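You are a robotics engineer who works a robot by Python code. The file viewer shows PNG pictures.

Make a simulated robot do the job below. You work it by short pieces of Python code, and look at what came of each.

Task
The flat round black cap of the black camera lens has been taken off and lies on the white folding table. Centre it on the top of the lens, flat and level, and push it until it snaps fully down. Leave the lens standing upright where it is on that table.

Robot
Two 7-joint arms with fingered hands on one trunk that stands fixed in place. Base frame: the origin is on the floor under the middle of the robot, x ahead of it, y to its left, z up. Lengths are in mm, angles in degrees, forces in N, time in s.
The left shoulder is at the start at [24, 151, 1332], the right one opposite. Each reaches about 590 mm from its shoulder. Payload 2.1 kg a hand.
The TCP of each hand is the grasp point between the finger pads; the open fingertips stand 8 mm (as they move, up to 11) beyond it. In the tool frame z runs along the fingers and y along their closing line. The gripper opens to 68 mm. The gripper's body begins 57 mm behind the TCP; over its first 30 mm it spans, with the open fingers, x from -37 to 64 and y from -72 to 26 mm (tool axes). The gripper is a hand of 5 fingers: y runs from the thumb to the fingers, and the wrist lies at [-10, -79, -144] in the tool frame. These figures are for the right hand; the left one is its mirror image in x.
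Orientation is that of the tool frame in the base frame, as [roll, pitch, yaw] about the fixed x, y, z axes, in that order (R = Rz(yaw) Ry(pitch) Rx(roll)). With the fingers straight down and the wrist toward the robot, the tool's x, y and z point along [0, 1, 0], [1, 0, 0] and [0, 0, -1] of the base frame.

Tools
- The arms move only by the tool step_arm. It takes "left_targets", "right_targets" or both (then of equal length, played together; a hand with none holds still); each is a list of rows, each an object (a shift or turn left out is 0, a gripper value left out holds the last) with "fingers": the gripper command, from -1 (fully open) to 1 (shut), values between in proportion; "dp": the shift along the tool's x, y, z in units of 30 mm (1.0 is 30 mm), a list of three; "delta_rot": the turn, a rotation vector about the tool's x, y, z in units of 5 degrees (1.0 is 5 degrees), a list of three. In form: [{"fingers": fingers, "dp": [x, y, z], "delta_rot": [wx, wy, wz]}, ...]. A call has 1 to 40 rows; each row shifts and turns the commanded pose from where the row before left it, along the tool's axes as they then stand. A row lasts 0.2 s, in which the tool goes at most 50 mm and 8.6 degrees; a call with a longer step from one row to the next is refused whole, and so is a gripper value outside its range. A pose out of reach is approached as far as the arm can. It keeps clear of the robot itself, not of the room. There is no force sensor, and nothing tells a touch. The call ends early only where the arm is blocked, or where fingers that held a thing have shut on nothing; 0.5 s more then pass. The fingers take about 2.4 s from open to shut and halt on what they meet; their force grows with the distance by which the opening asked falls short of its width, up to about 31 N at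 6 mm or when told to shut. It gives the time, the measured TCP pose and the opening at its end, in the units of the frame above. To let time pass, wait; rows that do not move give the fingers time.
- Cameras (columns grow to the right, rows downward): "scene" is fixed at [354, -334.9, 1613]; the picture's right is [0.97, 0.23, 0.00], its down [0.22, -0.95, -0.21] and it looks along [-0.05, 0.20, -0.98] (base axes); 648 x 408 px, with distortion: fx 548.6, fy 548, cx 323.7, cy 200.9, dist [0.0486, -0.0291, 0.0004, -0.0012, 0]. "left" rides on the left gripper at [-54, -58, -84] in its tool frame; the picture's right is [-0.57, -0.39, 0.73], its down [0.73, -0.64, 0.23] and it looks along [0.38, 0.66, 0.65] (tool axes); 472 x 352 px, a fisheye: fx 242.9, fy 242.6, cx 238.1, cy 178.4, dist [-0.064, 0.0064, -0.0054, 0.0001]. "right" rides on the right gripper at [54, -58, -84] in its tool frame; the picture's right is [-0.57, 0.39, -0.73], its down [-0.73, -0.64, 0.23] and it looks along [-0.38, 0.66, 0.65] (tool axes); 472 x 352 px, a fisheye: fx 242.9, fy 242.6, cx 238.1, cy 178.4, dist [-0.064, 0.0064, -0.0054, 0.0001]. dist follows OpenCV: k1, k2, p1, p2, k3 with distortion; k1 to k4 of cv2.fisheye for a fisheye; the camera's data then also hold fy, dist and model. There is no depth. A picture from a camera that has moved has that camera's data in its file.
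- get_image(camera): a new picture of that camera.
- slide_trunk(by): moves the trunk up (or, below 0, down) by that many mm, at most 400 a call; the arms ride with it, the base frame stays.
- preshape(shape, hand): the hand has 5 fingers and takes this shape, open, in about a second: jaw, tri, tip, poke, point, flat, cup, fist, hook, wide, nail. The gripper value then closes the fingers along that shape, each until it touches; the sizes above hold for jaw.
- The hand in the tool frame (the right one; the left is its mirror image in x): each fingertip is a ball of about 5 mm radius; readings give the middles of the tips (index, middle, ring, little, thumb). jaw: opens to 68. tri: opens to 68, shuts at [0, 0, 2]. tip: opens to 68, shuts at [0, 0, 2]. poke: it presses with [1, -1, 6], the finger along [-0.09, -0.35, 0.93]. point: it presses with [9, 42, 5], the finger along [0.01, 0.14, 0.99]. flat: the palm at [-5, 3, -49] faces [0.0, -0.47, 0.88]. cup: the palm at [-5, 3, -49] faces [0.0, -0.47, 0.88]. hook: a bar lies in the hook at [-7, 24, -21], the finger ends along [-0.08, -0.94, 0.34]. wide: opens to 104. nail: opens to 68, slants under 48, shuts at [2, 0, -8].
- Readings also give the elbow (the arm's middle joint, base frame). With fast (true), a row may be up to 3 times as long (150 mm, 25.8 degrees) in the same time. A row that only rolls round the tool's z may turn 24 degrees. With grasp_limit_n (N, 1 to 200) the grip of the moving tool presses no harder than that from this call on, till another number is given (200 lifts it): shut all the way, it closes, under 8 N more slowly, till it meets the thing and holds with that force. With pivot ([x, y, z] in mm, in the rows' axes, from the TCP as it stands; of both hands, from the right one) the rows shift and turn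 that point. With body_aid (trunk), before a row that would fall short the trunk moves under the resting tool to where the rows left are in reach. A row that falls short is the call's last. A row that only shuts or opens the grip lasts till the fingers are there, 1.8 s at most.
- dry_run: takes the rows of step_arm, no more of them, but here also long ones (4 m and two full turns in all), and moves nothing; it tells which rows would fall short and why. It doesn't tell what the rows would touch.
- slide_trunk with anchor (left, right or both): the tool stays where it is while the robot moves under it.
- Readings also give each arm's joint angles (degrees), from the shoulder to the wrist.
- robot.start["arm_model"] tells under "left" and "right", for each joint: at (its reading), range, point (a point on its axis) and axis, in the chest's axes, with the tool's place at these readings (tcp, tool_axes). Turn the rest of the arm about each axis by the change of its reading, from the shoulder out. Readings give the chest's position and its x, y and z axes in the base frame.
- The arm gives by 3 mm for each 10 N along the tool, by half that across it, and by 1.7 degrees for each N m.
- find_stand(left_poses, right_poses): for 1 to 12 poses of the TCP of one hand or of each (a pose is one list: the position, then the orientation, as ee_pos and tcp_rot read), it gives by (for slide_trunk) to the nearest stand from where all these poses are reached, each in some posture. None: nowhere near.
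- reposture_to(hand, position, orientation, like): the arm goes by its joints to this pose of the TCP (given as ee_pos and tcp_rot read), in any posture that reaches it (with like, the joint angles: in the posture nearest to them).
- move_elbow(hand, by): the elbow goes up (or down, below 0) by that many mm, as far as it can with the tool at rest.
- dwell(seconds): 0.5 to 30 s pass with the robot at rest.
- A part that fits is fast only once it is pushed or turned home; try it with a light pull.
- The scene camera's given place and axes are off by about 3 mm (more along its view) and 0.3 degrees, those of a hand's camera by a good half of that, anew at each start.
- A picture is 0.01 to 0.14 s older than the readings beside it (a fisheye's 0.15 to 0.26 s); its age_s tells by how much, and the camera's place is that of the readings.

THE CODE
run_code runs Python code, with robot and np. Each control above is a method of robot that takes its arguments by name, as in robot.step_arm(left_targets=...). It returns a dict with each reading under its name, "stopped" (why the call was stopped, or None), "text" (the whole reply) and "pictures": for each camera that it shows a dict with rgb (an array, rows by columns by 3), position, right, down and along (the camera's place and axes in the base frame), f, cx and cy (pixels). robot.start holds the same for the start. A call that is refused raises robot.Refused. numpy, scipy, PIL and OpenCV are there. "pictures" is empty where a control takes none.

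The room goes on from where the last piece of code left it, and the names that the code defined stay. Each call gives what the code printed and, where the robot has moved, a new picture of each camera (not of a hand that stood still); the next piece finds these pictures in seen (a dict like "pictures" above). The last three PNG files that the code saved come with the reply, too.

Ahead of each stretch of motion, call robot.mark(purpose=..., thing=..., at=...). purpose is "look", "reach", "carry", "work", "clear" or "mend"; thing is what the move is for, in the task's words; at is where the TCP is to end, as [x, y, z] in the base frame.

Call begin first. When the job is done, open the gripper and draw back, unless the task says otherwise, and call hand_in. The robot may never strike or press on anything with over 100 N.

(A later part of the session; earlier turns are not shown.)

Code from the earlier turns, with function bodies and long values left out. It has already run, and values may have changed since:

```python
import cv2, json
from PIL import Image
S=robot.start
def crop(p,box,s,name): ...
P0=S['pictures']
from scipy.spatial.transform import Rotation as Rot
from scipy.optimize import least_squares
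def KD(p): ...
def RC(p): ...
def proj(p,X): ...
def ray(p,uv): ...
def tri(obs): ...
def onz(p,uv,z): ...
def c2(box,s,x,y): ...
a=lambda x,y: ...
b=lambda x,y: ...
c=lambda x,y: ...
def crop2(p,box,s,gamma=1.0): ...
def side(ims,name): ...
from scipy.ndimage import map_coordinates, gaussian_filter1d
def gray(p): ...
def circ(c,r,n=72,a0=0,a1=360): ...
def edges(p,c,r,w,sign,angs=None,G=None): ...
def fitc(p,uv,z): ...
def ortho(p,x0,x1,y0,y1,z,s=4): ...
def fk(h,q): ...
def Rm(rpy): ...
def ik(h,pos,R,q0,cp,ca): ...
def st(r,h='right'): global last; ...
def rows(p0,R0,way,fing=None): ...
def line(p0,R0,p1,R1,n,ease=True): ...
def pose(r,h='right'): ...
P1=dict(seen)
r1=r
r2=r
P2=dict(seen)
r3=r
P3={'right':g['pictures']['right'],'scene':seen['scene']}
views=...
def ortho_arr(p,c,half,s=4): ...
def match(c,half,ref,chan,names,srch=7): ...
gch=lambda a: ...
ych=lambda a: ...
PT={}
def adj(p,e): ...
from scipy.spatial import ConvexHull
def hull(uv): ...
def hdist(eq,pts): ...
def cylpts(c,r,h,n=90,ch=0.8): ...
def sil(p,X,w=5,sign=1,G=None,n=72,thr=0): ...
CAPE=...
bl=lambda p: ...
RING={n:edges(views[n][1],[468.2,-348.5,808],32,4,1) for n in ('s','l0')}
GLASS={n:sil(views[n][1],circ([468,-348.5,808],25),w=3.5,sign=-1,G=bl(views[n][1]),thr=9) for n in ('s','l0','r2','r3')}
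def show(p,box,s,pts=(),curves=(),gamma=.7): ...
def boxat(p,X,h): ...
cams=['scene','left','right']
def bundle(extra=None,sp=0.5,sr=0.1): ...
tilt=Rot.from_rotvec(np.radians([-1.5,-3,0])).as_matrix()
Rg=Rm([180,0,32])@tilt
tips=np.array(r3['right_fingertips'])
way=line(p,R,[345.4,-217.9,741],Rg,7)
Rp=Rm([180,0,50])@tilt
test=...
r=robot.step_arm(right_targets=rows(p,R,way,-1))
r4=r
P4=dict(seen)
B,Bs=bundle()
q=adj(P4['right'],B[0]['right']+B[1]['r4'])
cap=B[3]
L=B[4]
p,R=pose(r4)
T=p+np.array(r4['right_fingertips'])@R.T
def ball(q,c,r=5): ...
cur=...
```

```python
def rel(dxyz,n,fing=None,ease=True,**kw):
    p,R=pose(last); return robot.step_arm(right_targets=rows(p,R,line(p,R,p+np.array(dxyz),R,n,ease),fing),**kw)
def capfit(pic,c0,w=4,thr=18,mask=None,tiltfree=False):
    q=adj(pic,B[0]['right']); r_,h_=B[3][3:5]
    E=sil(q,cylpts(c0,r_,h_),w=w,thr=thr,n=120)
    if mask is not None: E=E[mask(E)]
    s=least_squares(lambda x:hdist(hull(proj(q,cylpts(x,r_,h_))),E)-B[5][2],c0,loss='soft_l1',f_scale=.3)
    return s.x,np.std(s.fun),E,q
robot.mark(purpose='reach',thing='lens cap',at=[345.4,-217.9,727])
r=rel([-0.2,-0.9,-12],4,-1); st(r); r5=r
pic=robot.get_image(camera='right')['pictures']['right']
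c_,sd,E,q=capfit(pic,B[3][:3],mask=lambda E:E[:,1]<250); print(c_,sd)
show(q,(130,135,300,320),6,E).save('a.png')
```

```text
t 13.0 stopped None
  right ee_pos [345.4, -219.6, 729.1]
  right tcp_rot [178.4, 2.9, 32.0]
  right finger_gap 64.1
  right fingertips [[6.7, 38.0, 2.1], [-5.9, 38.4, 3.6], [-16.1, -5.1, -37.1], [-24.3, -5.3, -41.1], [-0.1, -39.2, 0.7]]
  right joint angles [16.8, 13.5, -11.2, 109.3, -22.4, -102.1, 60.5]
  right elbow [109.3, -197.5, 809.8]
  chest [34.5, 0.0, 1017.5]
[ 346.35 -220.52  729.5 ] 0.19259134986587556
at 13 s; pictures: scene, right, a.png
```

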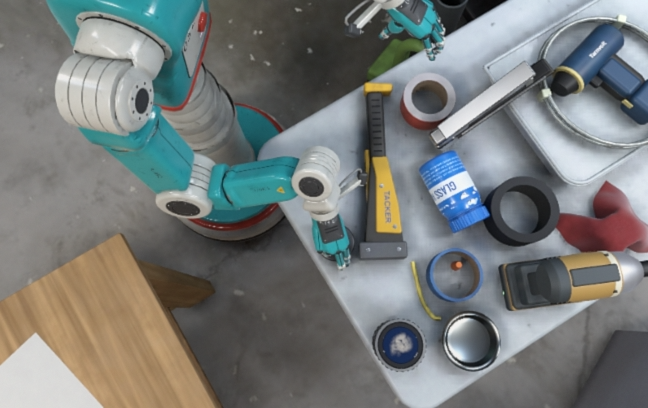

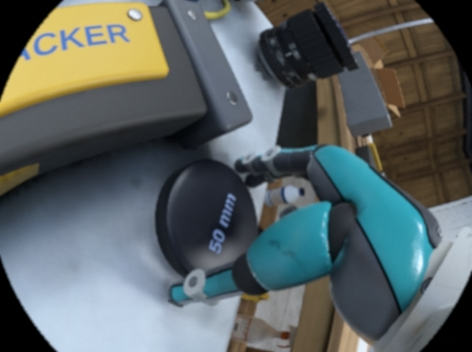

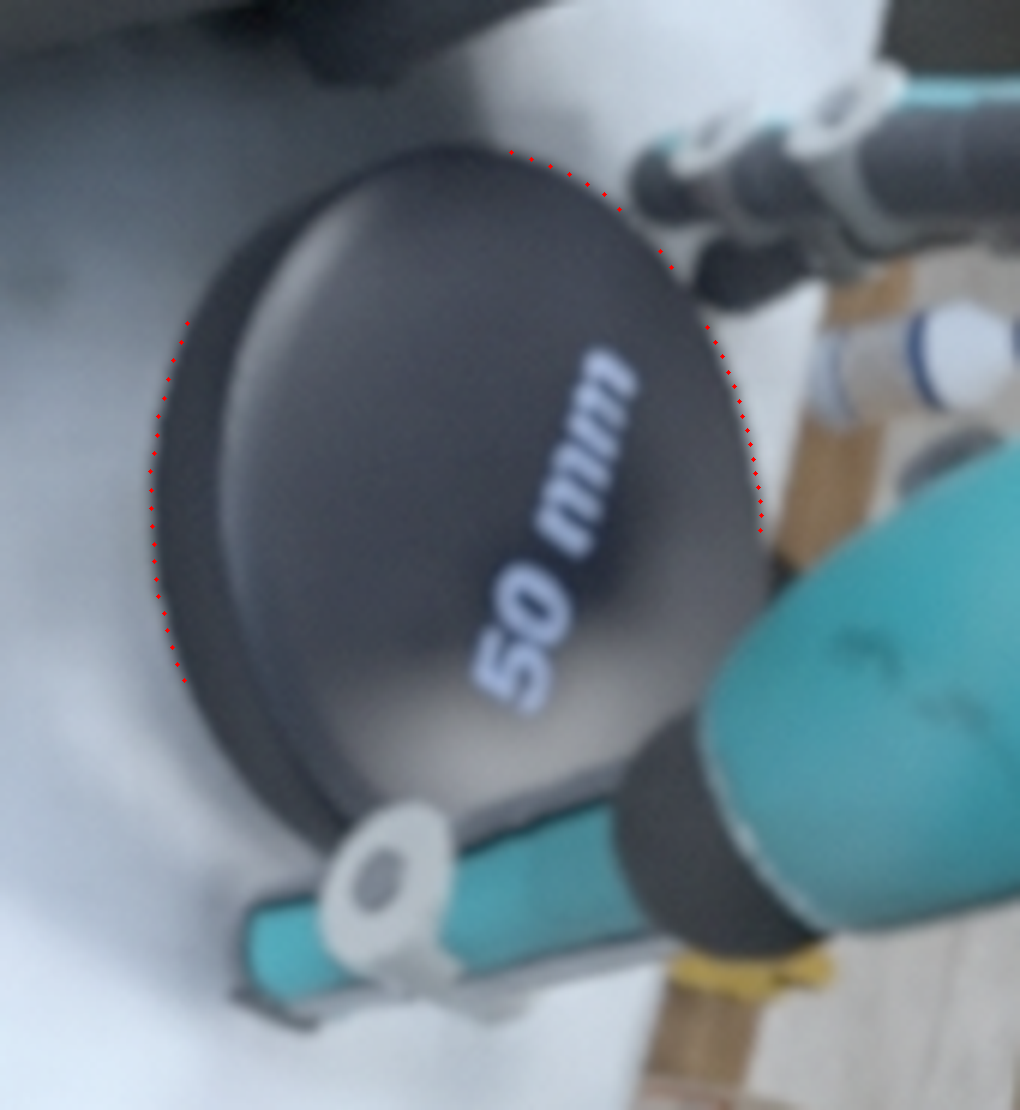

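```python
P5=dict(seen)
side([crop2(P['scene'],(305,212,365,275),8,.7) for P in (P0,P4,P5)],'a.png')
q4=adj(P4['right'],B[0]['right']+B[1]['r4']); q5=adj(P5['right'],B[0]['right'])
old=views.copy(); views['A']=('right',q4); views['B']=('right',q5)
obs=[]
for X,half,ch in ((B[2]['ycorner'],7,ych),([418,-160,752],12,ych),(B[2]['screw2'],6,gch),([399.5,-223,752.4],6,gch),([433,-175,752],5,gch),([392,-238,751],6,gch)):
    m=match(np.array(X),half,'A',ch,['B'],4)
    if 'B' in m: obs.append((np.array(X,float),m['B']))
views=old
s=least_squares(lambda e:np.r_[np.concatenate([proj(adj(q5,e),X)[0]-uv for X,uv in obs])/.3,e/[2,2,2,.15,.15,.15]],np.zeros(6))
print(adj(q5,s.x)['position']-q5['position'],s.x[3:])
side([ortho(q,295,405,-270,-170,731,6) for q in (q4,adj(q5,s.x))],'b.png')
for rr in (r2,r3,r4,r5):
    print(fk('right',rr['right_joint angles'])[0]@np.array(rr['chest axes'])+rr['chest position']-rr['right_ee_pos'])
```

```text
B [ 0.25 -1.25] 1.0;
   B [ 0. -2.] 0.98;
   B [-0.75 -0.5 ] 0.98;
   B [ 0.25 -0.  ] 0.91;
   B [-0.25 -1.5 ] 0.91;
   B [0.75 0.25] 1.0;
[-1.41  2.65  1.46] [-0.03  0.1  -0.02]
[-1.6   1.08  2.82]
[-1.37  2.61  1.4 ]
[-2.01  1.51  2.07]
[-1.12  2.74  0.8 ]
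at 13 s; pictures: a.png, b.png
```

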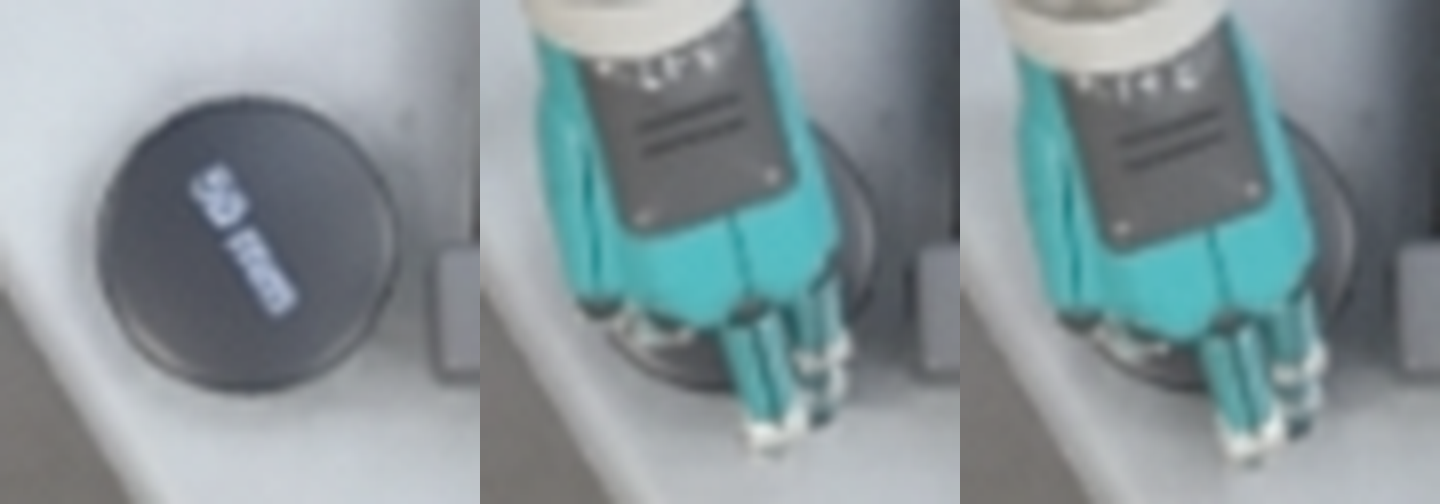

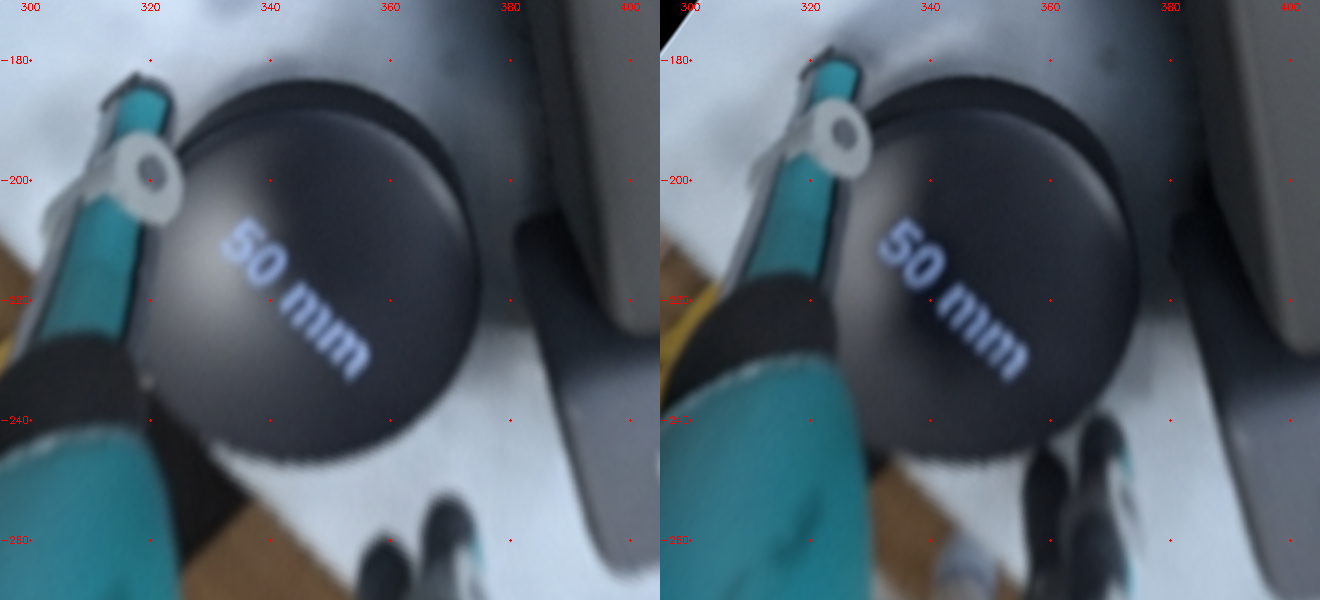

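```python
robot.mark(purpose='reach',thing='lens cap',at=[345.4,-218,729])
p,R=pose(last)
r=robot.step_arm(right_targets=[{'fingers':-0.8,'dp':(R.T@np.array([0,0,1.0])/30).tolist()},{'fingers':1.0}],grasp_limit_n=12); st(r); r6=r
pic=robot.get_image(camera='right')['pictures']['right']
c_,sd,E,q=capfit(pic,B[3][:3],mask=lambda E:E[:,1]<250); print(c_,sd)
show(q,(130,135,300,320),6,E).save('a.png')
```

```text
t 14.6 stopped None
  right ee_pos [345.4, -219.6, 729.0]
  right tcp_rot [178.5, 3.0, 32.0]
  right finger_gap 56.6
  right fingertips [[6.0, 32.8, 3.3], [-6.1, 31.4, 2.4], [-15.4, -5.1, -40.0], [-23.8, -4.5, -44.1], [-0.3, -31.5, 2.2]]
  right joint angles [16.8, 13.5, -11.2, 109.3, -22.4, -102.1, 60.5]
  right elbow [109.3, -197.5, 809.8]
  chest [34.4, -0.1, 1017.5]
[ 346.48 -220.46  730.88] 0.25612828278100985
at 15 s; pictures: scene, right, a.png
```

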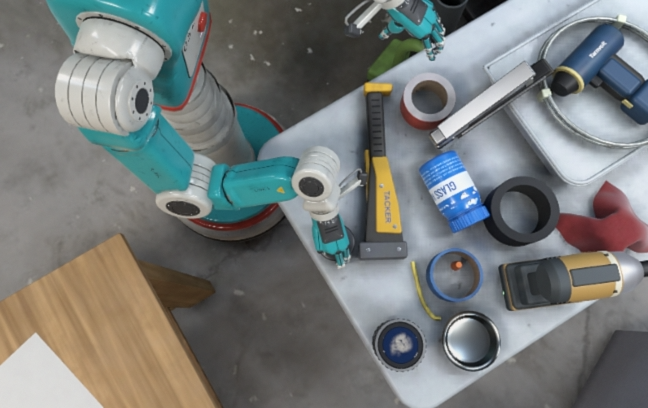

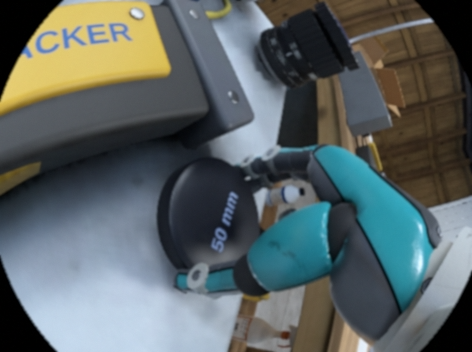

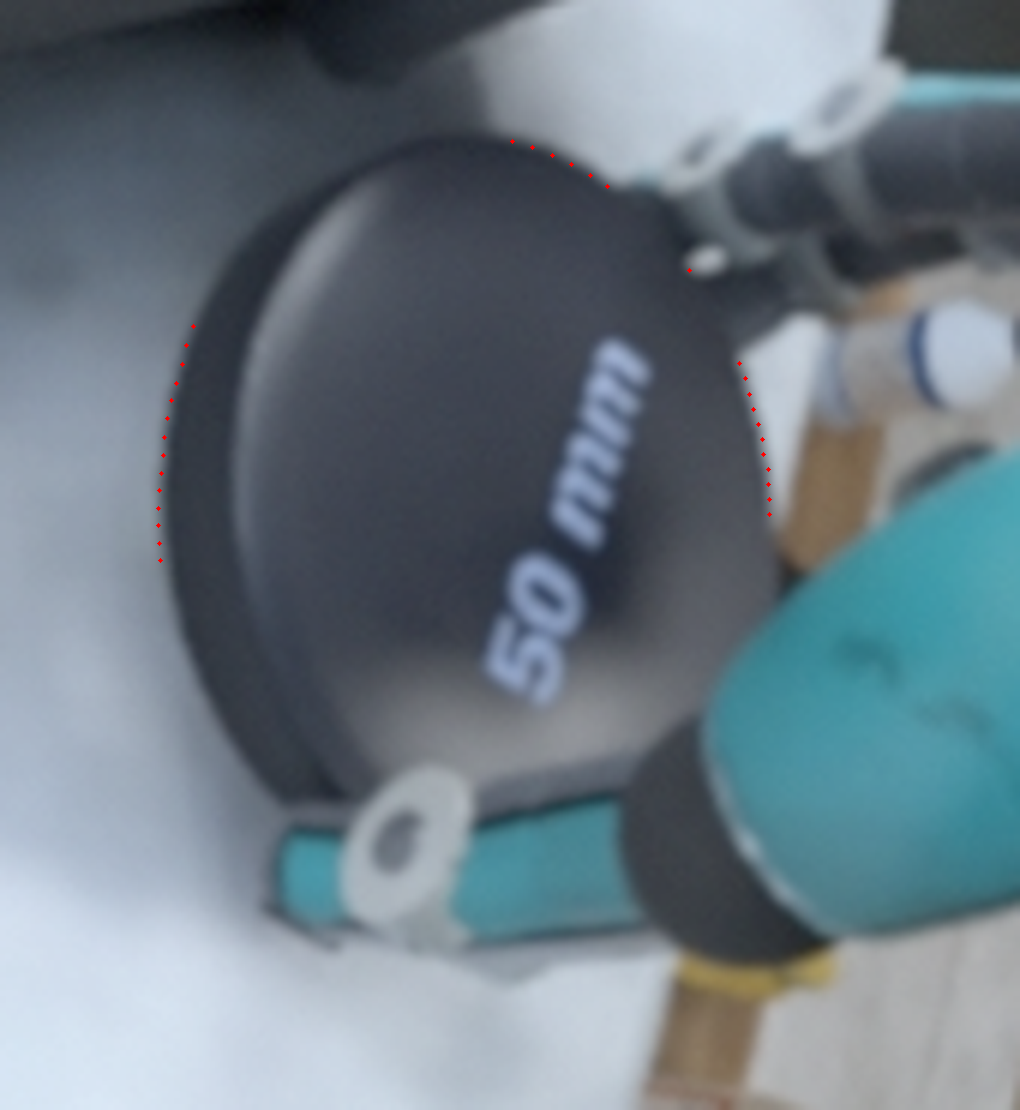

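```python
import time
def still(cam='right'):
    time.sleep(0.4); return robot.get_image(camera=cam)['pictures'][cam]
pic6=still()
robot.mark(purpose='carry',thing='lens cap',at=[468.3,-349.6,815])
r=rel([0,0,16],4); st(r); r7=r
pic7=still()
side([crop2(x,(140,135,290,310),5,.7) for x in (pic6,pic7)],'a.png')
for pic,rr,dz in ((pic6,r6,0),(pic7,r7,15)):
    c_,sd,E,q=capfit(pic,np.array([346.4,-220.4,731+dz]),mask=lambda E:E[:,1]<250); p,R=pose(rr); print(c_,sd,R.T@(c_-p))
```

```text
t 15.9 stopped None
  right ee_pos [345.9, -218.7, 744.5]
  right tcp_rot [178.4, 3.0, 32.0]
  right finger_gap 56.6
  right fingertips [[6.0, 32.8, 3.3], [-6.1, 31.4, 2.4], [-16.1, -5.4, -42.3], [-23.7, -4.9, -45.7], [-0.3, -31.5, 2.2]]
  right joint angles [18.5, 13.5, -10.9, 112.0, -22.4, -105.9, 58.4]
  right elbow [114.8, -199.3, 811.8]
  chest [34.5, 0.0, 1017.5]
[ 347.06 -220.99  730.58] 0.5512249855997399 [ 0.59  2.1  -1.56]
[ 345.17 -201.75  760.66] 1.111486527630399 [  7.5  -14.29 -16.98]
at 16 s; pictures: scene, right, a.png
```

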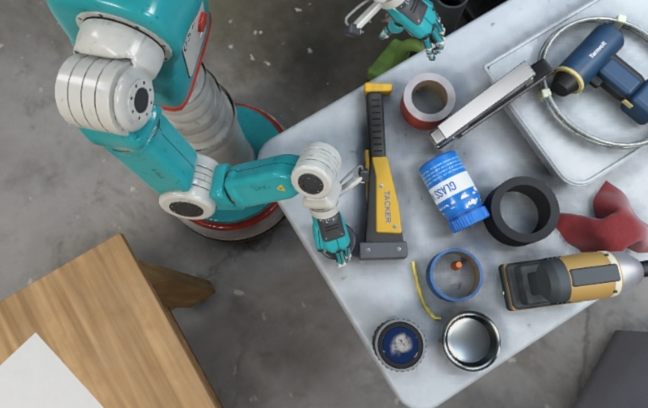

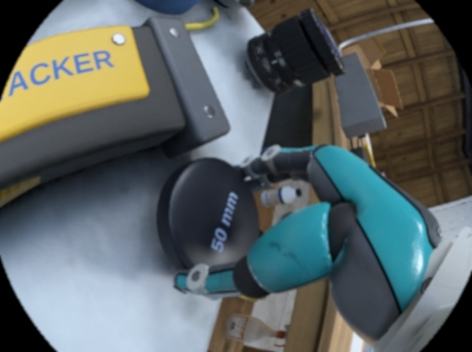

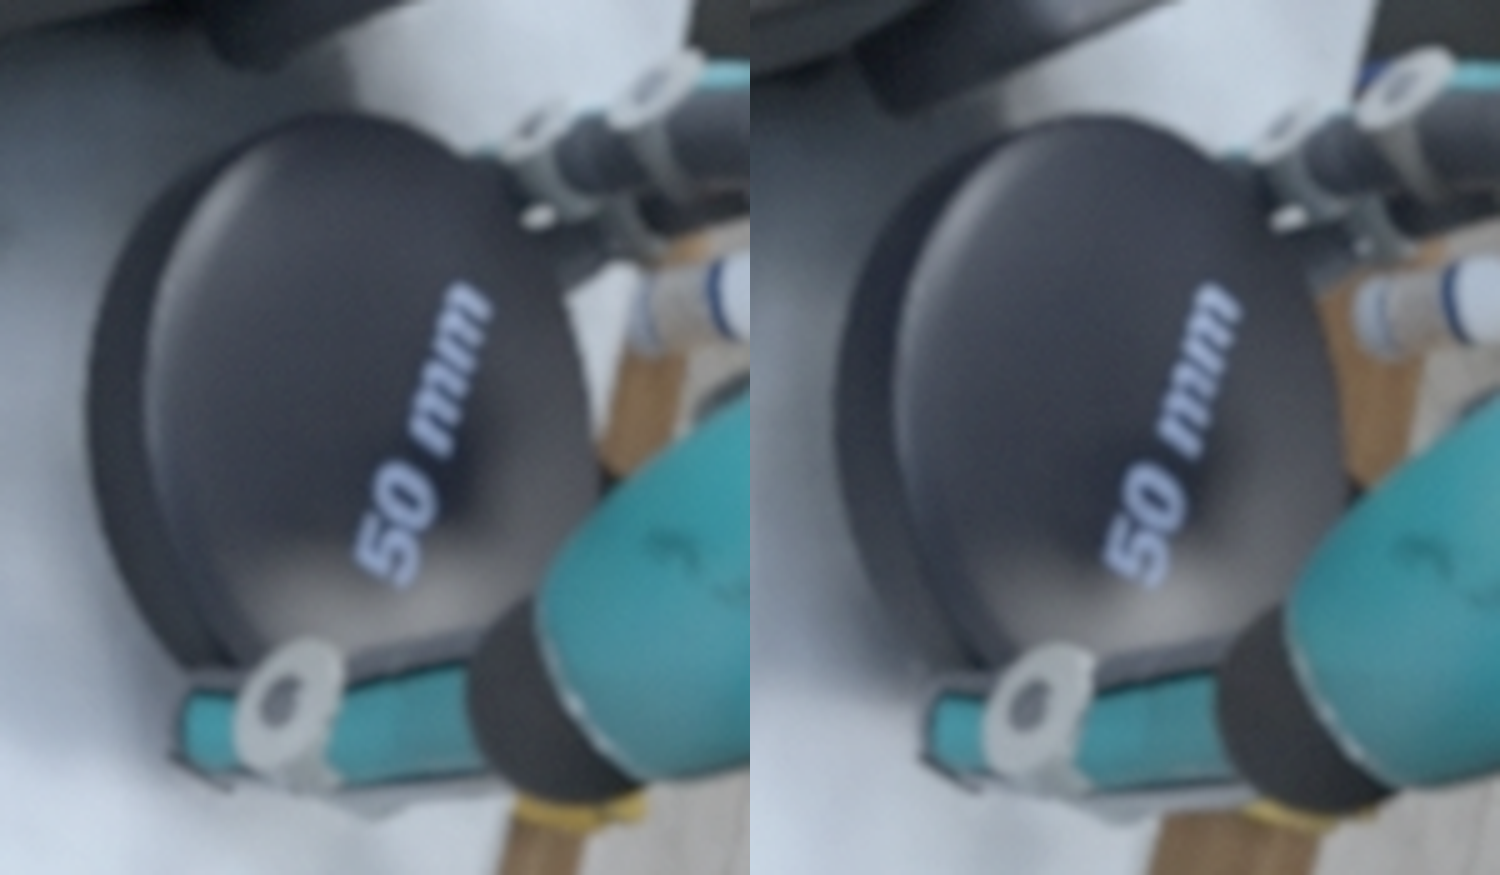

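```python
def bez(ctrl,R0,R1,n):
    ctrl=np.array(ctrl,float); w=Rot.from_matrix(R0.T@R1).as_rotvec(); o=[]
    for i in range(1,n+1):
        s=i/n; s=s*s*(3-2*s); c=ctrl.copy()
        while len(c)>1: c=c[:-1]*(1-s)+c[1:]*s
        o.append((c[0],R0@Rot.from_rotvec(w*s).as_matrix()))
    return o
p,R=pose(r7)
R1=Rot.from_euler('z',13,degrees=True).as_matrix()@R
way=bez([p,p+[0,0,55],[375,-250,825],[415,-292,832]],R,R1,12)
print([w[0].round().tolist() for w in way])
RR=rows(p,R,way); d=robot.dry_run(right_targets=RR); print(d['text'])
if d['text'].startswith('every'):
    r=robot.step_arm(right_targets=RR); st(r); r8=r
    pic8=still(); sc8=robot.get_image(camera='scene')['pictures']['scene']
    crop2(pic8,(130,60,310,310),5,.7).save('a.png'); crop2(sc8,(320,260,440,380),8,.7).save('b.png')
```

```text
[[346.0, -219.0, 748.0], [346.0, -219.0, 756.0], [348.0, -221.0, 768.0], [351.0, -225.0, 782.0], [357.0, -231.0, 795.0], [365.0, -240.0, 806.0], [375.0, -250.0, 816.0], [386.0, -262.0, 823.0], [397.0, -273.0, 827.0], [406.0, -283.0, 830.0], [413.0, -290.0, 832.0], [415.0, -292.0, 832.0]]
every row is in reach
right fingertips at the last pose, as now bent (base frame): [[442.0, -312.0, 830.0], [433.0, -319.0, 831.0], [401.0, -298.0, 875.0], [395.0, -303.0, 879.0], [392.0, -270.0, 829.0]]
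t 18.5 stopped None
  right ee_pos [413.7, -292.5, 831.4]
  right tcp_rot [178.5, 2.8, 45.1]
  right finger_gap 56.9
  right fingertips [[4.4, 32.0, 3.1], [-5.6, 30.8, 2.4], [-15.8, -3.3, -43.2], [-24.0, -2.9, -46.4], [-0.5, -33.3, 2.0]]
  right joint angles [40.8, 23.6, -0.4, 98.3, -4.4, -102.9, 34.3]
  right elbow [180.2, -241.4, 862.8]
  chest [35.0, -0.5, 1017.5]
at 19 s; pictures: scene, right, a.png, b.png
```

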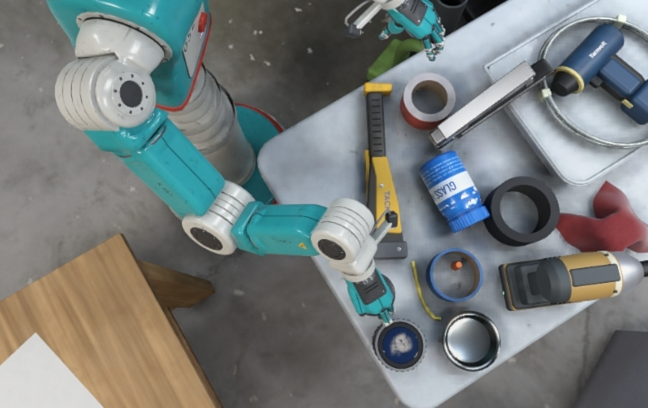

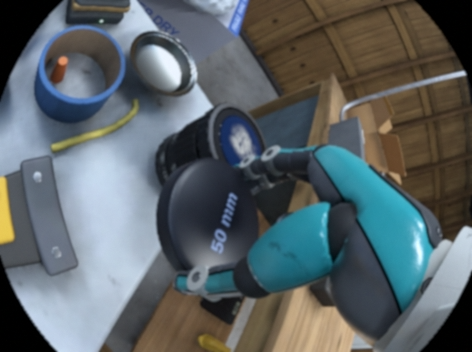

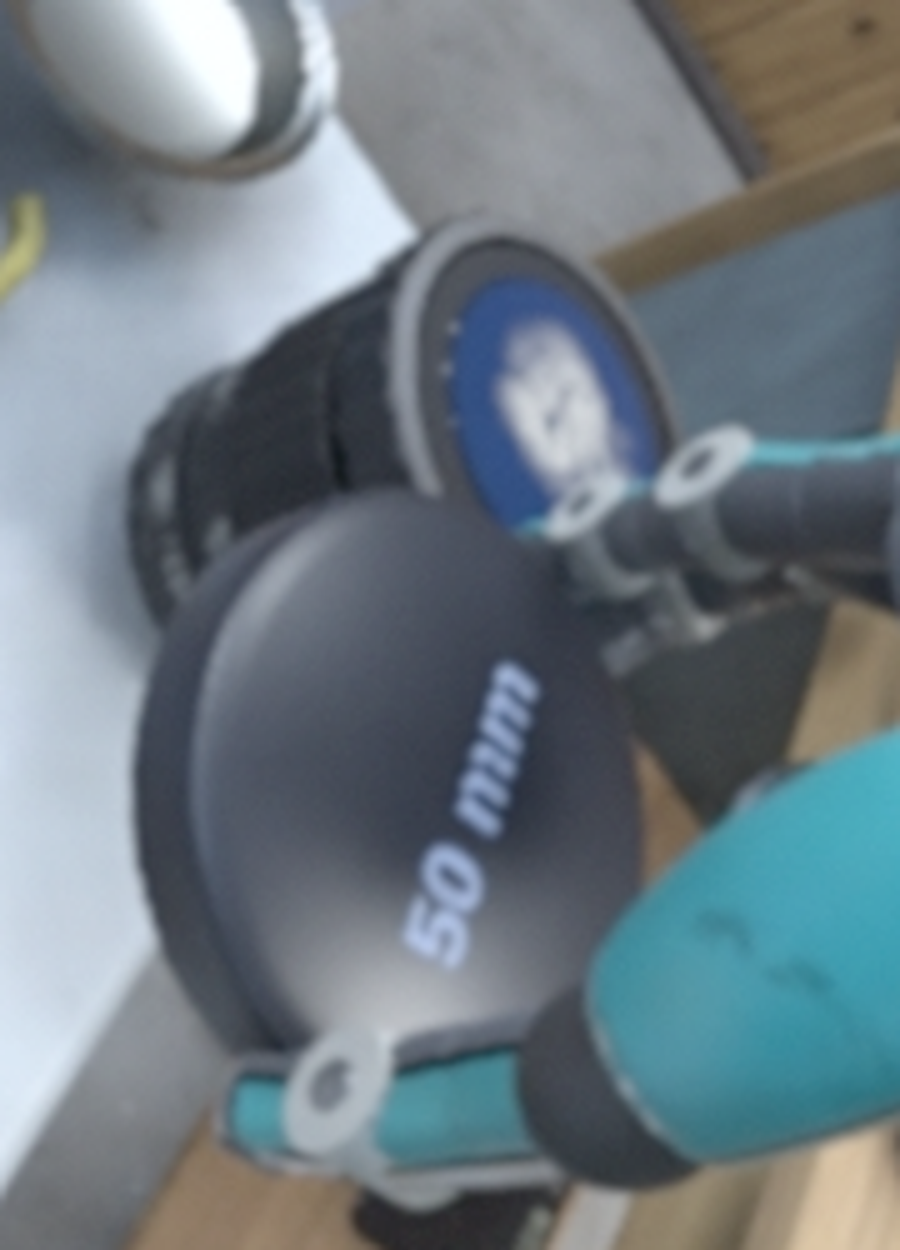

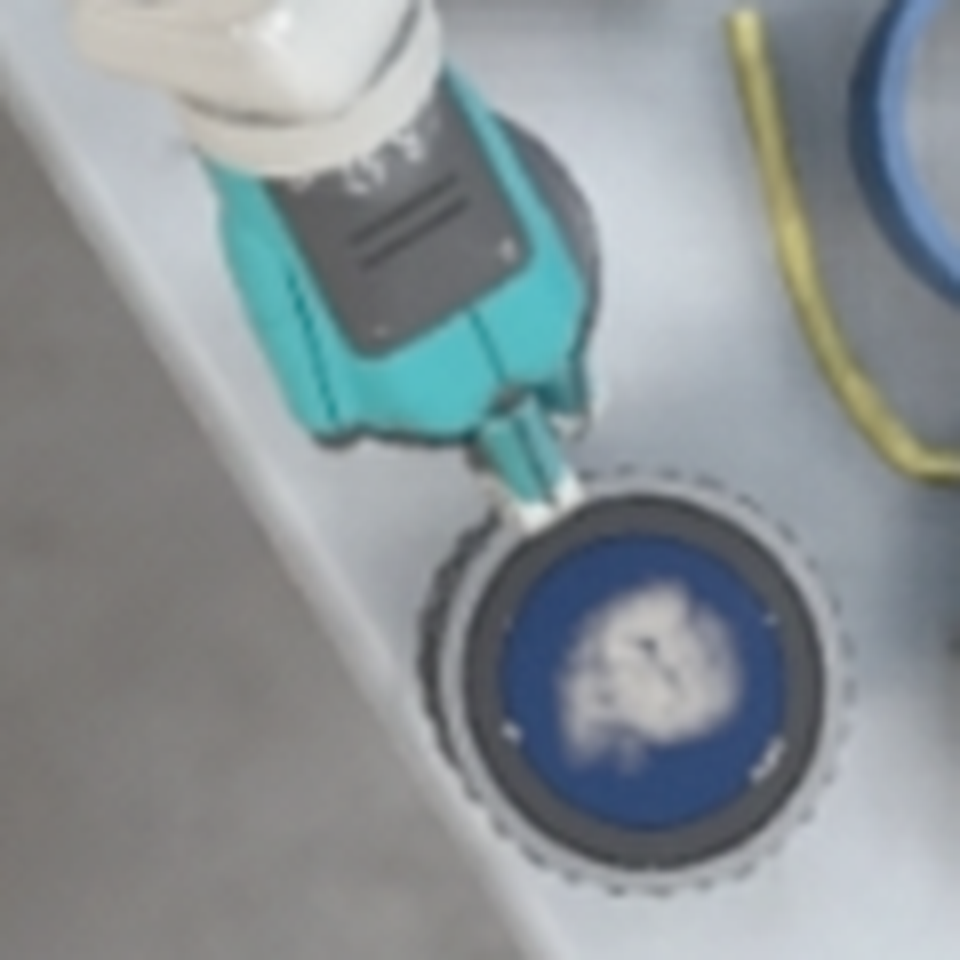

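```python
def silc(q,X,w=2.5,n=120,thr=10):
    uv=proj(q,X); eq=hull(uv); m=uv.mean(0); out=[]; I=q['rgb'].astype(float)
    for t in np.linspace(0,2*np.pi,n,endpoint=False):
        d=np.array([np.cos(t),np.sin(t)]); den=eq[:,:2]@d; r0=(-(eq[:,:2]@m+eq[:,2])[den>1e-6]/den[den>1e-6]).min()
        rr=np.linspace(r0-w,r0+w,61); P=m+rr[:,None]*d
        g=np.sqrt(np.mean([gaussian_filter1d(map_coordinates(I[...,k],[P[:,1],P[:,0]],order=1),4,order=1,mode='nearest')**2 for k in range(3)],0))/(rr[1]-rr[0]); i=g.argmax()
        if 8<i<52 and g[i]>thr: out.append(P[i])
    return np.array(out)
CR,CH=B[3][3:5]; cap0=B[3][:3].copy()
q4=adj(P4['right'],B[0]['right']+B[1]['r4'])
uu,vv=np.meshgrid(np.arange(-19,19.1,.5),np.arange(-6,6.1,.5)); e1=np.array([.707,-.707,0]); e2=np.array([.707,.707,0])
TX=uu.ravel()[:,None]*e1+vv.ravel()[:,None]*e2+[-.5,-.5,0]
def hp(p):
    g=p['rgb'][...,2].astype(np.float32); return cv2.GaussianBlur(g,(0,0),.7)-cv2.GaussianBlur(g,(0,0),4)
def samp(G,uv): return map_coordinates(G,[uv[:,1],uv[:,0]],order=1,output=float)
TREF=samp(hp(q4),proj(q4,cap0+TX)); TREF=(TREF-TREF.mean())/TREF.std()
CYL=cylpts([0,0,0],CR,CH)
def capR(x): return Rot.from_rotvec(np.radians([x[3],x[4],0])).as_matrix()@Rot.from_euler('z',x[5],degrees=True).as_matrix()
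def cappose(pic,c0,yaw0,mask,thr=10):
    q=adj(pic,B[0]['right']); G=hp(q)
    def ft(x):
        v=samp(G,proj(q,x[:3]+TX@capR(x).T)); return ((v-v.mean())/v.std()-TREF)*.5
    best=min((np.sum(ft(np.r_[c0+np.array([dx,dy,0]),0,0,yaw0+da])**2),dx,dy,da) for dx in np.arange(-3,3.1,1) for dy in np.arange(-3,3.1,1) for da in (-6,-3,0,3,6))
    x=np.r_[c0+np.array([best[1],best[2],0]),0,0,yaw0+best[3]]
    for it in range(2):
        E=silc(q,x[:3]+CYL@capR(x).T,thr=thr); E=E[mask(E)]
        s=least_squares(lambda d:np.r_[ft(x+d),(hdist(hull(proj(q,(x+d)[:3]+CYL@capR(x+d).T)),E)-B[5][2])/.3],np.zeros(6),loss='soft_l1',diff_step=None); x=x+s.x
    print('  fit text',np.std(ft(x)).round(2),'edge',np.std(s.fun[len(TX):]*.3).round(2),len(E))
    return x,E,q
mk=lambda E:(E[:,1]<262)&~((E[:,0]>230)&(E[:,1]<200))&~((E[:,0]>230)&(E[:,1]>232))
for pic,rr,ya in ((P4['right'],None,0),(pic6,r6,0),(pic7,r7,0),(pic8,r8,13)):
    p,R=pose(rr or r4); c0=cap0 if rr is None else p+R@[.3,1,-1.9]
    x,E,q=cappose(pic,c0,ya,mk,8); print(x,'tool',R.T@(x[:3]-p))
x8=x; L=B[4]
def ringedges(q,c,r,w,sign,G,angs,thr):
    out=[]
    for t in np.radians(angs):
        P0_=proj(q,[[c[0]+r*np.cos(t+k),c[1]+r*np.sin(t+k),c[2]] for k in (0,.01)]); tg=P0_[1]-P0_[0]; n=np.array([tg[1],-tg[0]]); n/=np.linalg.norm(n)
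        if n@(P0_[0]-proj(q,c)[0])<0:n=-n
        rr=np.linspace(-w,w,61); P=P0_[0]+rr[:,None]*n
        g=sign*gaussian_filter1d(samp(G,P),4,order=1,mode='nearest')/(rr[1]-rr[0]); i=g.argmax()
        if 6<i<54 and g[i]>thr: out.append(P[i])
    return np.array(out).reshape(-1,2)
Eg=ringedges(q,L[:3],L[4],3,-1,bl(q),np.arange(0,360,4),8); Eg=Eg[Eg[:,1]<np.where(Eg[:,0]>238,142,160)]
Er=ringedges(q,L[:3],L[3],3,1,gray(q),np.arange(0,360,4),12); Er=Er[Er[:,1]<np.where(Er[:,0]>238,140,155)]
for EE,rad in ((Eg,L[4]),(Er,L[3])):
    s=least_squares(lambda c:hdist(hull(proj(q,circ(c,rad,120))),EE),L[:3],loss='soft_l1',f_scale=.3); print(s.x,np.std(s.fun))
    s=least_squares(lambda c:hdist(hull(proj(q,circ([*c,L[2]],rad,120))),EE),L[:2],loss='soft_l1',f_scale=.3); print(s.x,np.std(s.fun))
show(q,(140,90,290,300),6,np.r_[E,Eg,Er],[(proj(q,circ(L[:3],L[3])),(0,255,0)),(proj(q,x[:3]+circ([0,0,0],CR)@capR(x).T),(255,255,0))]).save('a.png')
```

```text
fit text 0.02 edge 0.22 62
[ 345.02 -218.79  731.04   -0.07   -0.      0.1 ] tool [-1.18  1.02  8.06]
  fit text 0.14 edge 0.3 49
[ 346.92 -220.33  731.41    0.75   -0.25   -0.03] tool [ 0.77  1.48 -2.42]
  fit text 0.13 edge 0.23 44
[ 348.02 -216.73  747.1     0.66    0.23   -0.17] tool [ 2.7  -0.47 -2.76]
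  fit text 0.12 edge 0.35 48
[ 414.24 -289.35  836.63    1.7     0.34   12.74] tool [ 2.36 -1.7  -5.4 ]
[ 470.31 -350.71  807.46] 0.2591586124209687
[ 471.   -351.74] 0.26380208769548774
[ 472.06 -352.54  806.2 ] 0.1602982645126768
[ 471.7  -352.07] 0.1612555449515461
at 19 s; pictures: a.png
```

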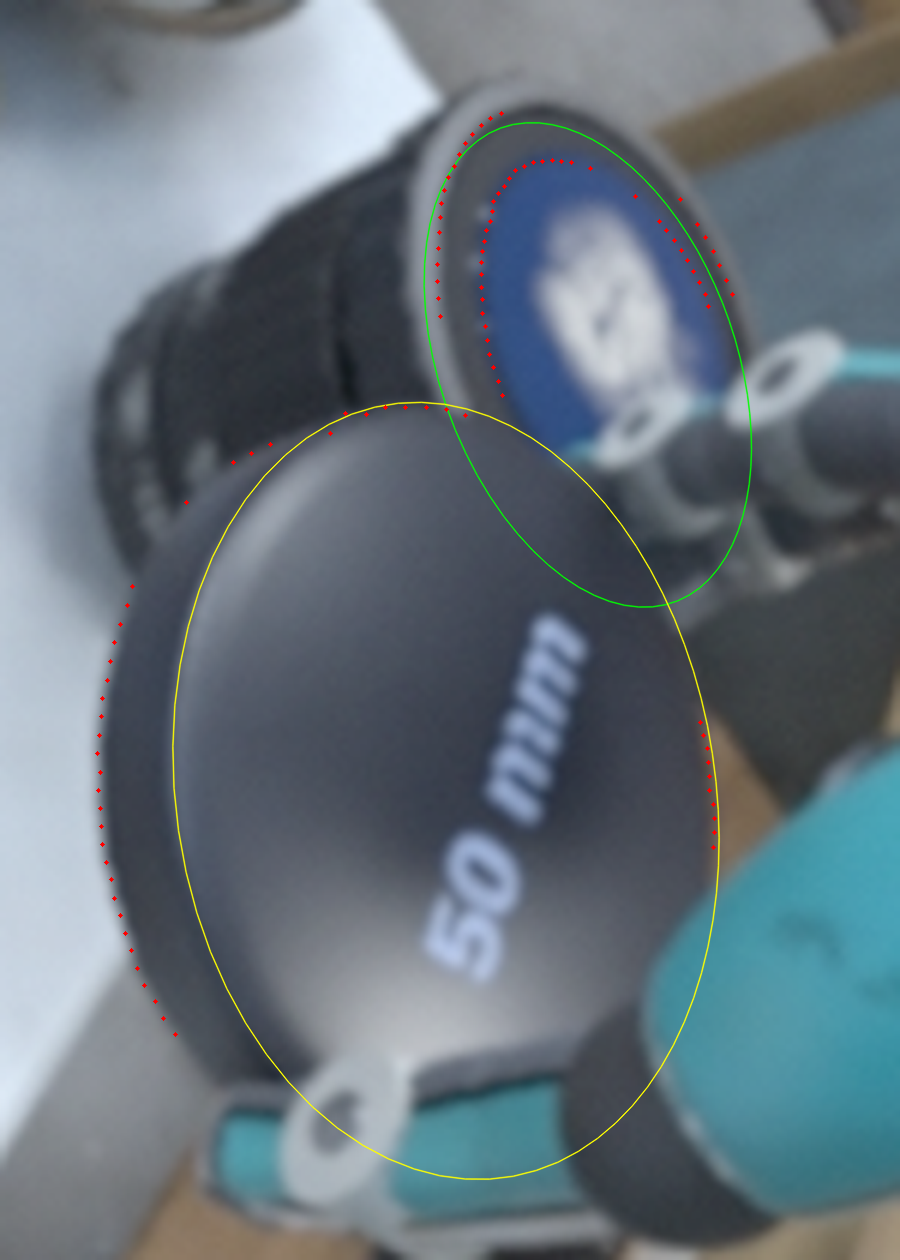

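```python
CT=RC(P4['right'])@pose(r4)[1]; CP=pose(r4)[1].T@(P4['right']['position']-pose(r4)[0]); print(CP)
for P,rr in ((P0,S),(P1,r1),(P2,r2),(P3,r3),(P5,r5)): print(pose(rr)[1].T@(P['right']['position']-pose(rr)[0]))
CP=np.array([54.,-58,-84])
def toolof(pic):
    R=RC(pic).T@CT; return pic['position']-R@CP,R
for pic,rr,ya in ((pic6,r6,0),(pic7,r7,0),(pic8,r8,13),(seen['right'],r8,13)):
    p,R=toolof(pic); x,E,q=cappose(pic,p+R@[.3,1,-1.9],ya,mk,8); print(p,rr['right_ee_pos'],x,'tool',R.T@(x[:3]-p), 'px',proj(q,x[:3]))
g=robot.get_image(camera='right'); print(g['text'])
side([crop2(x,(150,145,280,300),4,.6) for x in (pic6,pic7,pic8)],'a.png')
```

```text
[ 51.84 -58.51 -85.9 ]
[ 54.3  -59.95 -84.7 ]
[ 54.66 -60.46 -86.4 ]
[ 53.59 -58.9  -84.49]
[ 53.02 -59.82 -84.9 ]
[ 53.22 -56.87 -82.62]
  fit text 0.14 edge 0.28 49
[ 345.23 -220.99  727.75] [345.4, -219.6, 729.0] [ 346.92 -220.33  731.42    0.76   -0.24   -0.03] tool [ 1.6   0.43 -3.74] px [[222.76 219.62]]
  fit text 0.14 edge 0.54 48
[ 346.41 -217.76  743.2 ] [345.9, -218.7, 744.5] [ 347.94 -216.94  746.86    0.42    0.04    0.13] tool [ 1.55  0.23 -3.74] px [[222.63 220.02]]
  fit text 0.12 edge 0.39 50
[ 413.3  -291.18  832.41] [413.7, -292.5, 831.4] [ 414.25 -289.28  836.72    1.73    0.28   12.74] tool [ 1.83 -0.56 -4.41] px [[222.55 220.74]]
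  fit text 0.12 edge 0.42 47
[ 413.3  -291.18  832.41] [413.7, -292.5, 831.4] [ 414.26 -289.32  836.67    1.83    0.09   12.81] tool [ 1.8  -0.53 -4.36] px [[222.54 220.73]]
taken
at 19 s; pictures: a.png
```

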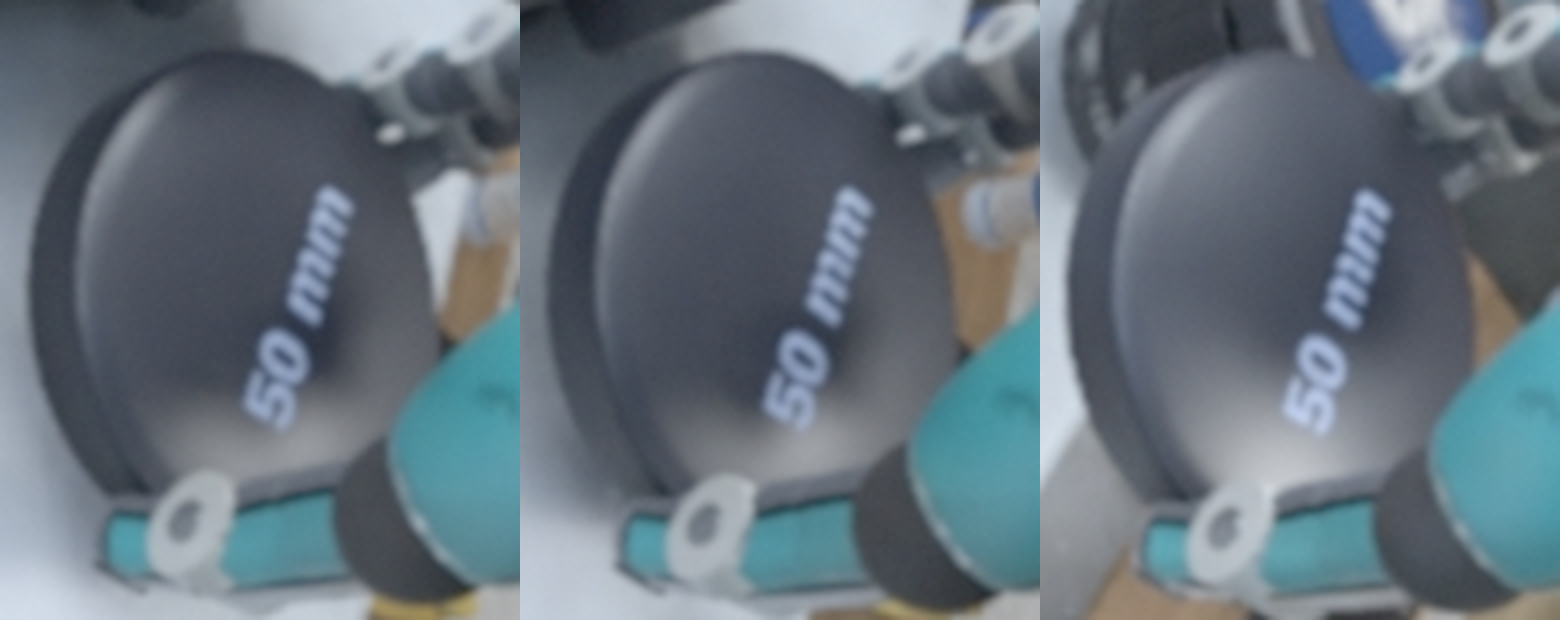

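```python
p,R=pose(r8); D=np.array([56.5,-61,-15.])
way=bez([p,p+D*[.6,.6,0],p+D*[1,1,.1],p+D],R,R,9)
robot.mark(purpose='carry',thing='lens cap',at=[469,-351,813])
r=robot.step_arm(right_targets=rows(p,R,way)); st(r); r9=r
pic9=still(); sc9=robot.get_image(camera='scene')['pictures']['scene']
p,R=toolof(pic9); x,E,q=cappose(pic9,p+R@[1.6,0,-3.8],13,mk,8); print(x,R.T@(x[:3]-p))
show(q,(130,140,290,310),6,E,[(proj(q,circ([x[0],x[1],L[2]],L[3])),(0,255,0))]).save('a.png'); crop2(sc9,(355,295,445,385),11,.7).save('b.png')
```

```text
t 21.1 stopped None
  right ee_pos [471.8, -354.9, 817.3]
  right tcp_rot [178.5, 2.8, 45.1]
  right finger_gap 56.9
  right fingertips [[4.4, 32.0, 3.1], [-5.6, 30.8, 2.4], [-15.8, -3.3, -43.2], [-24.0, -2.9, -46.4], [-0.5, -33.3, 2.0]]
  right joint angles [57.9, 26.2, -1.5, 59.7, -3.0, -79.3, 29.3]
  right elbow [219.4, -245.1, 910.2]
  chest [34.5, -1.1, 1016.6]
  fit text 0.13 edge 0.82 15
[ 472.22 -353.42  821.49    0.6     0.42   12.94] [ 1.51 -0.21 -3.71]
at 21 s; pictures: scene, right, a.png, b.png
```

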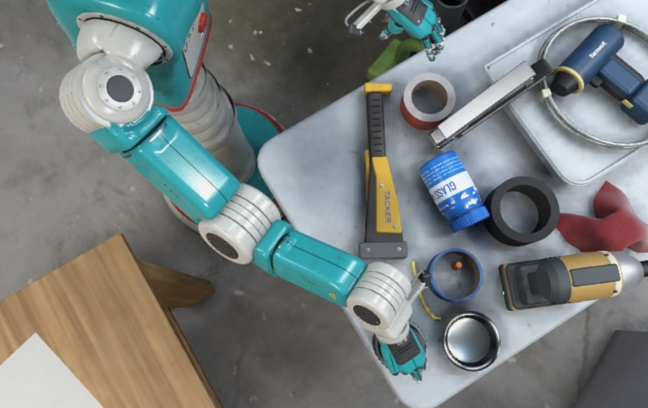

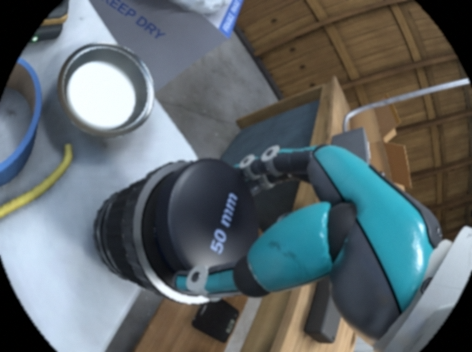

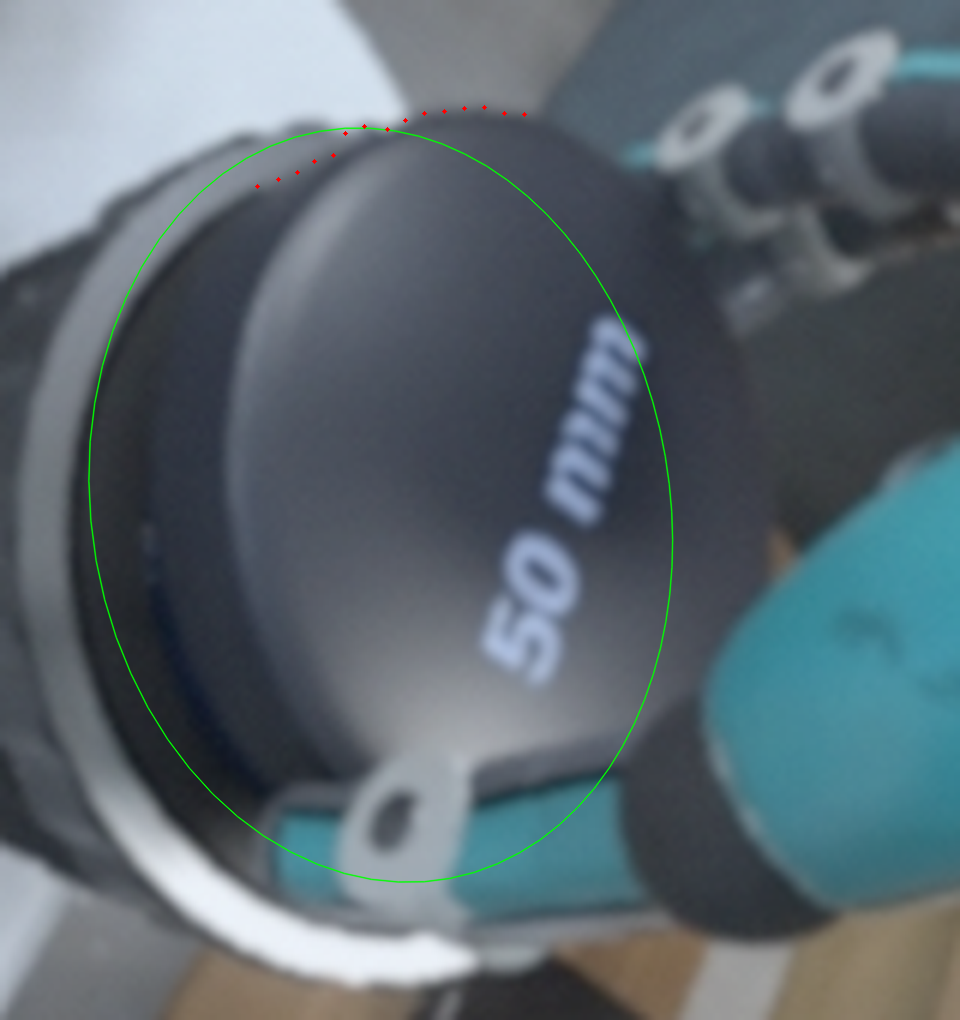

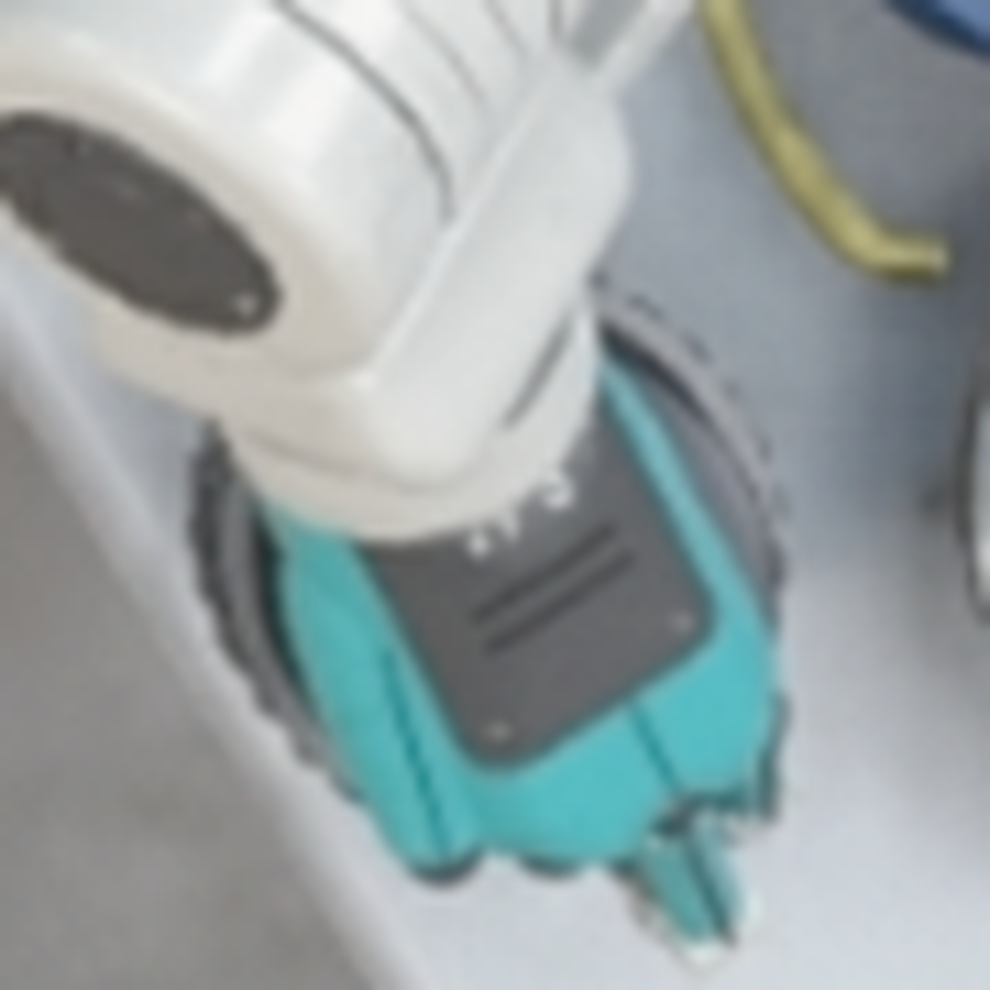

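```python
def lensfit(q,c0,angs=np.arange(-10,185,3),mask=None,mask_o=None):
    c=np.array(c0,float); G=gray(q)
    for w in (5,3):
        Ei=ringedges(q,c,L[3],w,1,G,angs,9); Eo=ringedges(q,c,36,w,-1,G,angs,9)
        if mask: Ei=Ei[mask(Ei)]
        if mask_o: Eo=Eo[mask_o(Eo)]
        f=lambda v:np.r_[hdist(hull(proj(q,circ(v[:3],L[3],180))),Ei),hdist(hull(proj(q,circ(v[:3],v[3],180))),Eo)]
        s=least_squares(f,np.r_[c,36],loss='soft_l1',f_scale=.3); c=s.x[:3]
    print('  lens',s.x,np.std(s.fun).round(2),len(Ei),len(Eo),'sd',np.sqrt(np.diag(np.linalg.inv(s.jac.T@s.jac)))*.3)
    return c,np.r_[Ei,Eo]
x9=x
mi=lambda E:(E[:,0]<172)
mo=lambda E:(E[:,1]>182)&(E[:,0]<205)
c9,EE=lensfit(q,[470,-350,806.5],mask=mi,mask_o=mo); print(c9-x9[:3])
show(q,(125,140,290,310),6,EE,[(proj(q,circ(c9,L[3])),(0,255,0)),(proj(q,x9[:3]+circ([0,0,-CH],CR)),(255,255,0))],.5).save('a.png')
qs=adj(sc9,B[0]['scene']); cs=L[:3]+x9[:3]-c9
side([crop2(sc9,(400,315,425,355),22,.7),show(qs,(400,315,425,355),22,[],[(proj(qs,circ(L[:3],L[3])),(0,255,0)),(proj(qs,circ(cs,CR)),(255,255,0))])],'b.png')
```

```text
lens [ 468.02 -350.56  807.94   36.19] 0.19 39 41 sd [0.04 0.11 0.21 0.04]
[ -4.2    2.86 -13.56]
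at 21 s; pictures: a.png, b.png
```

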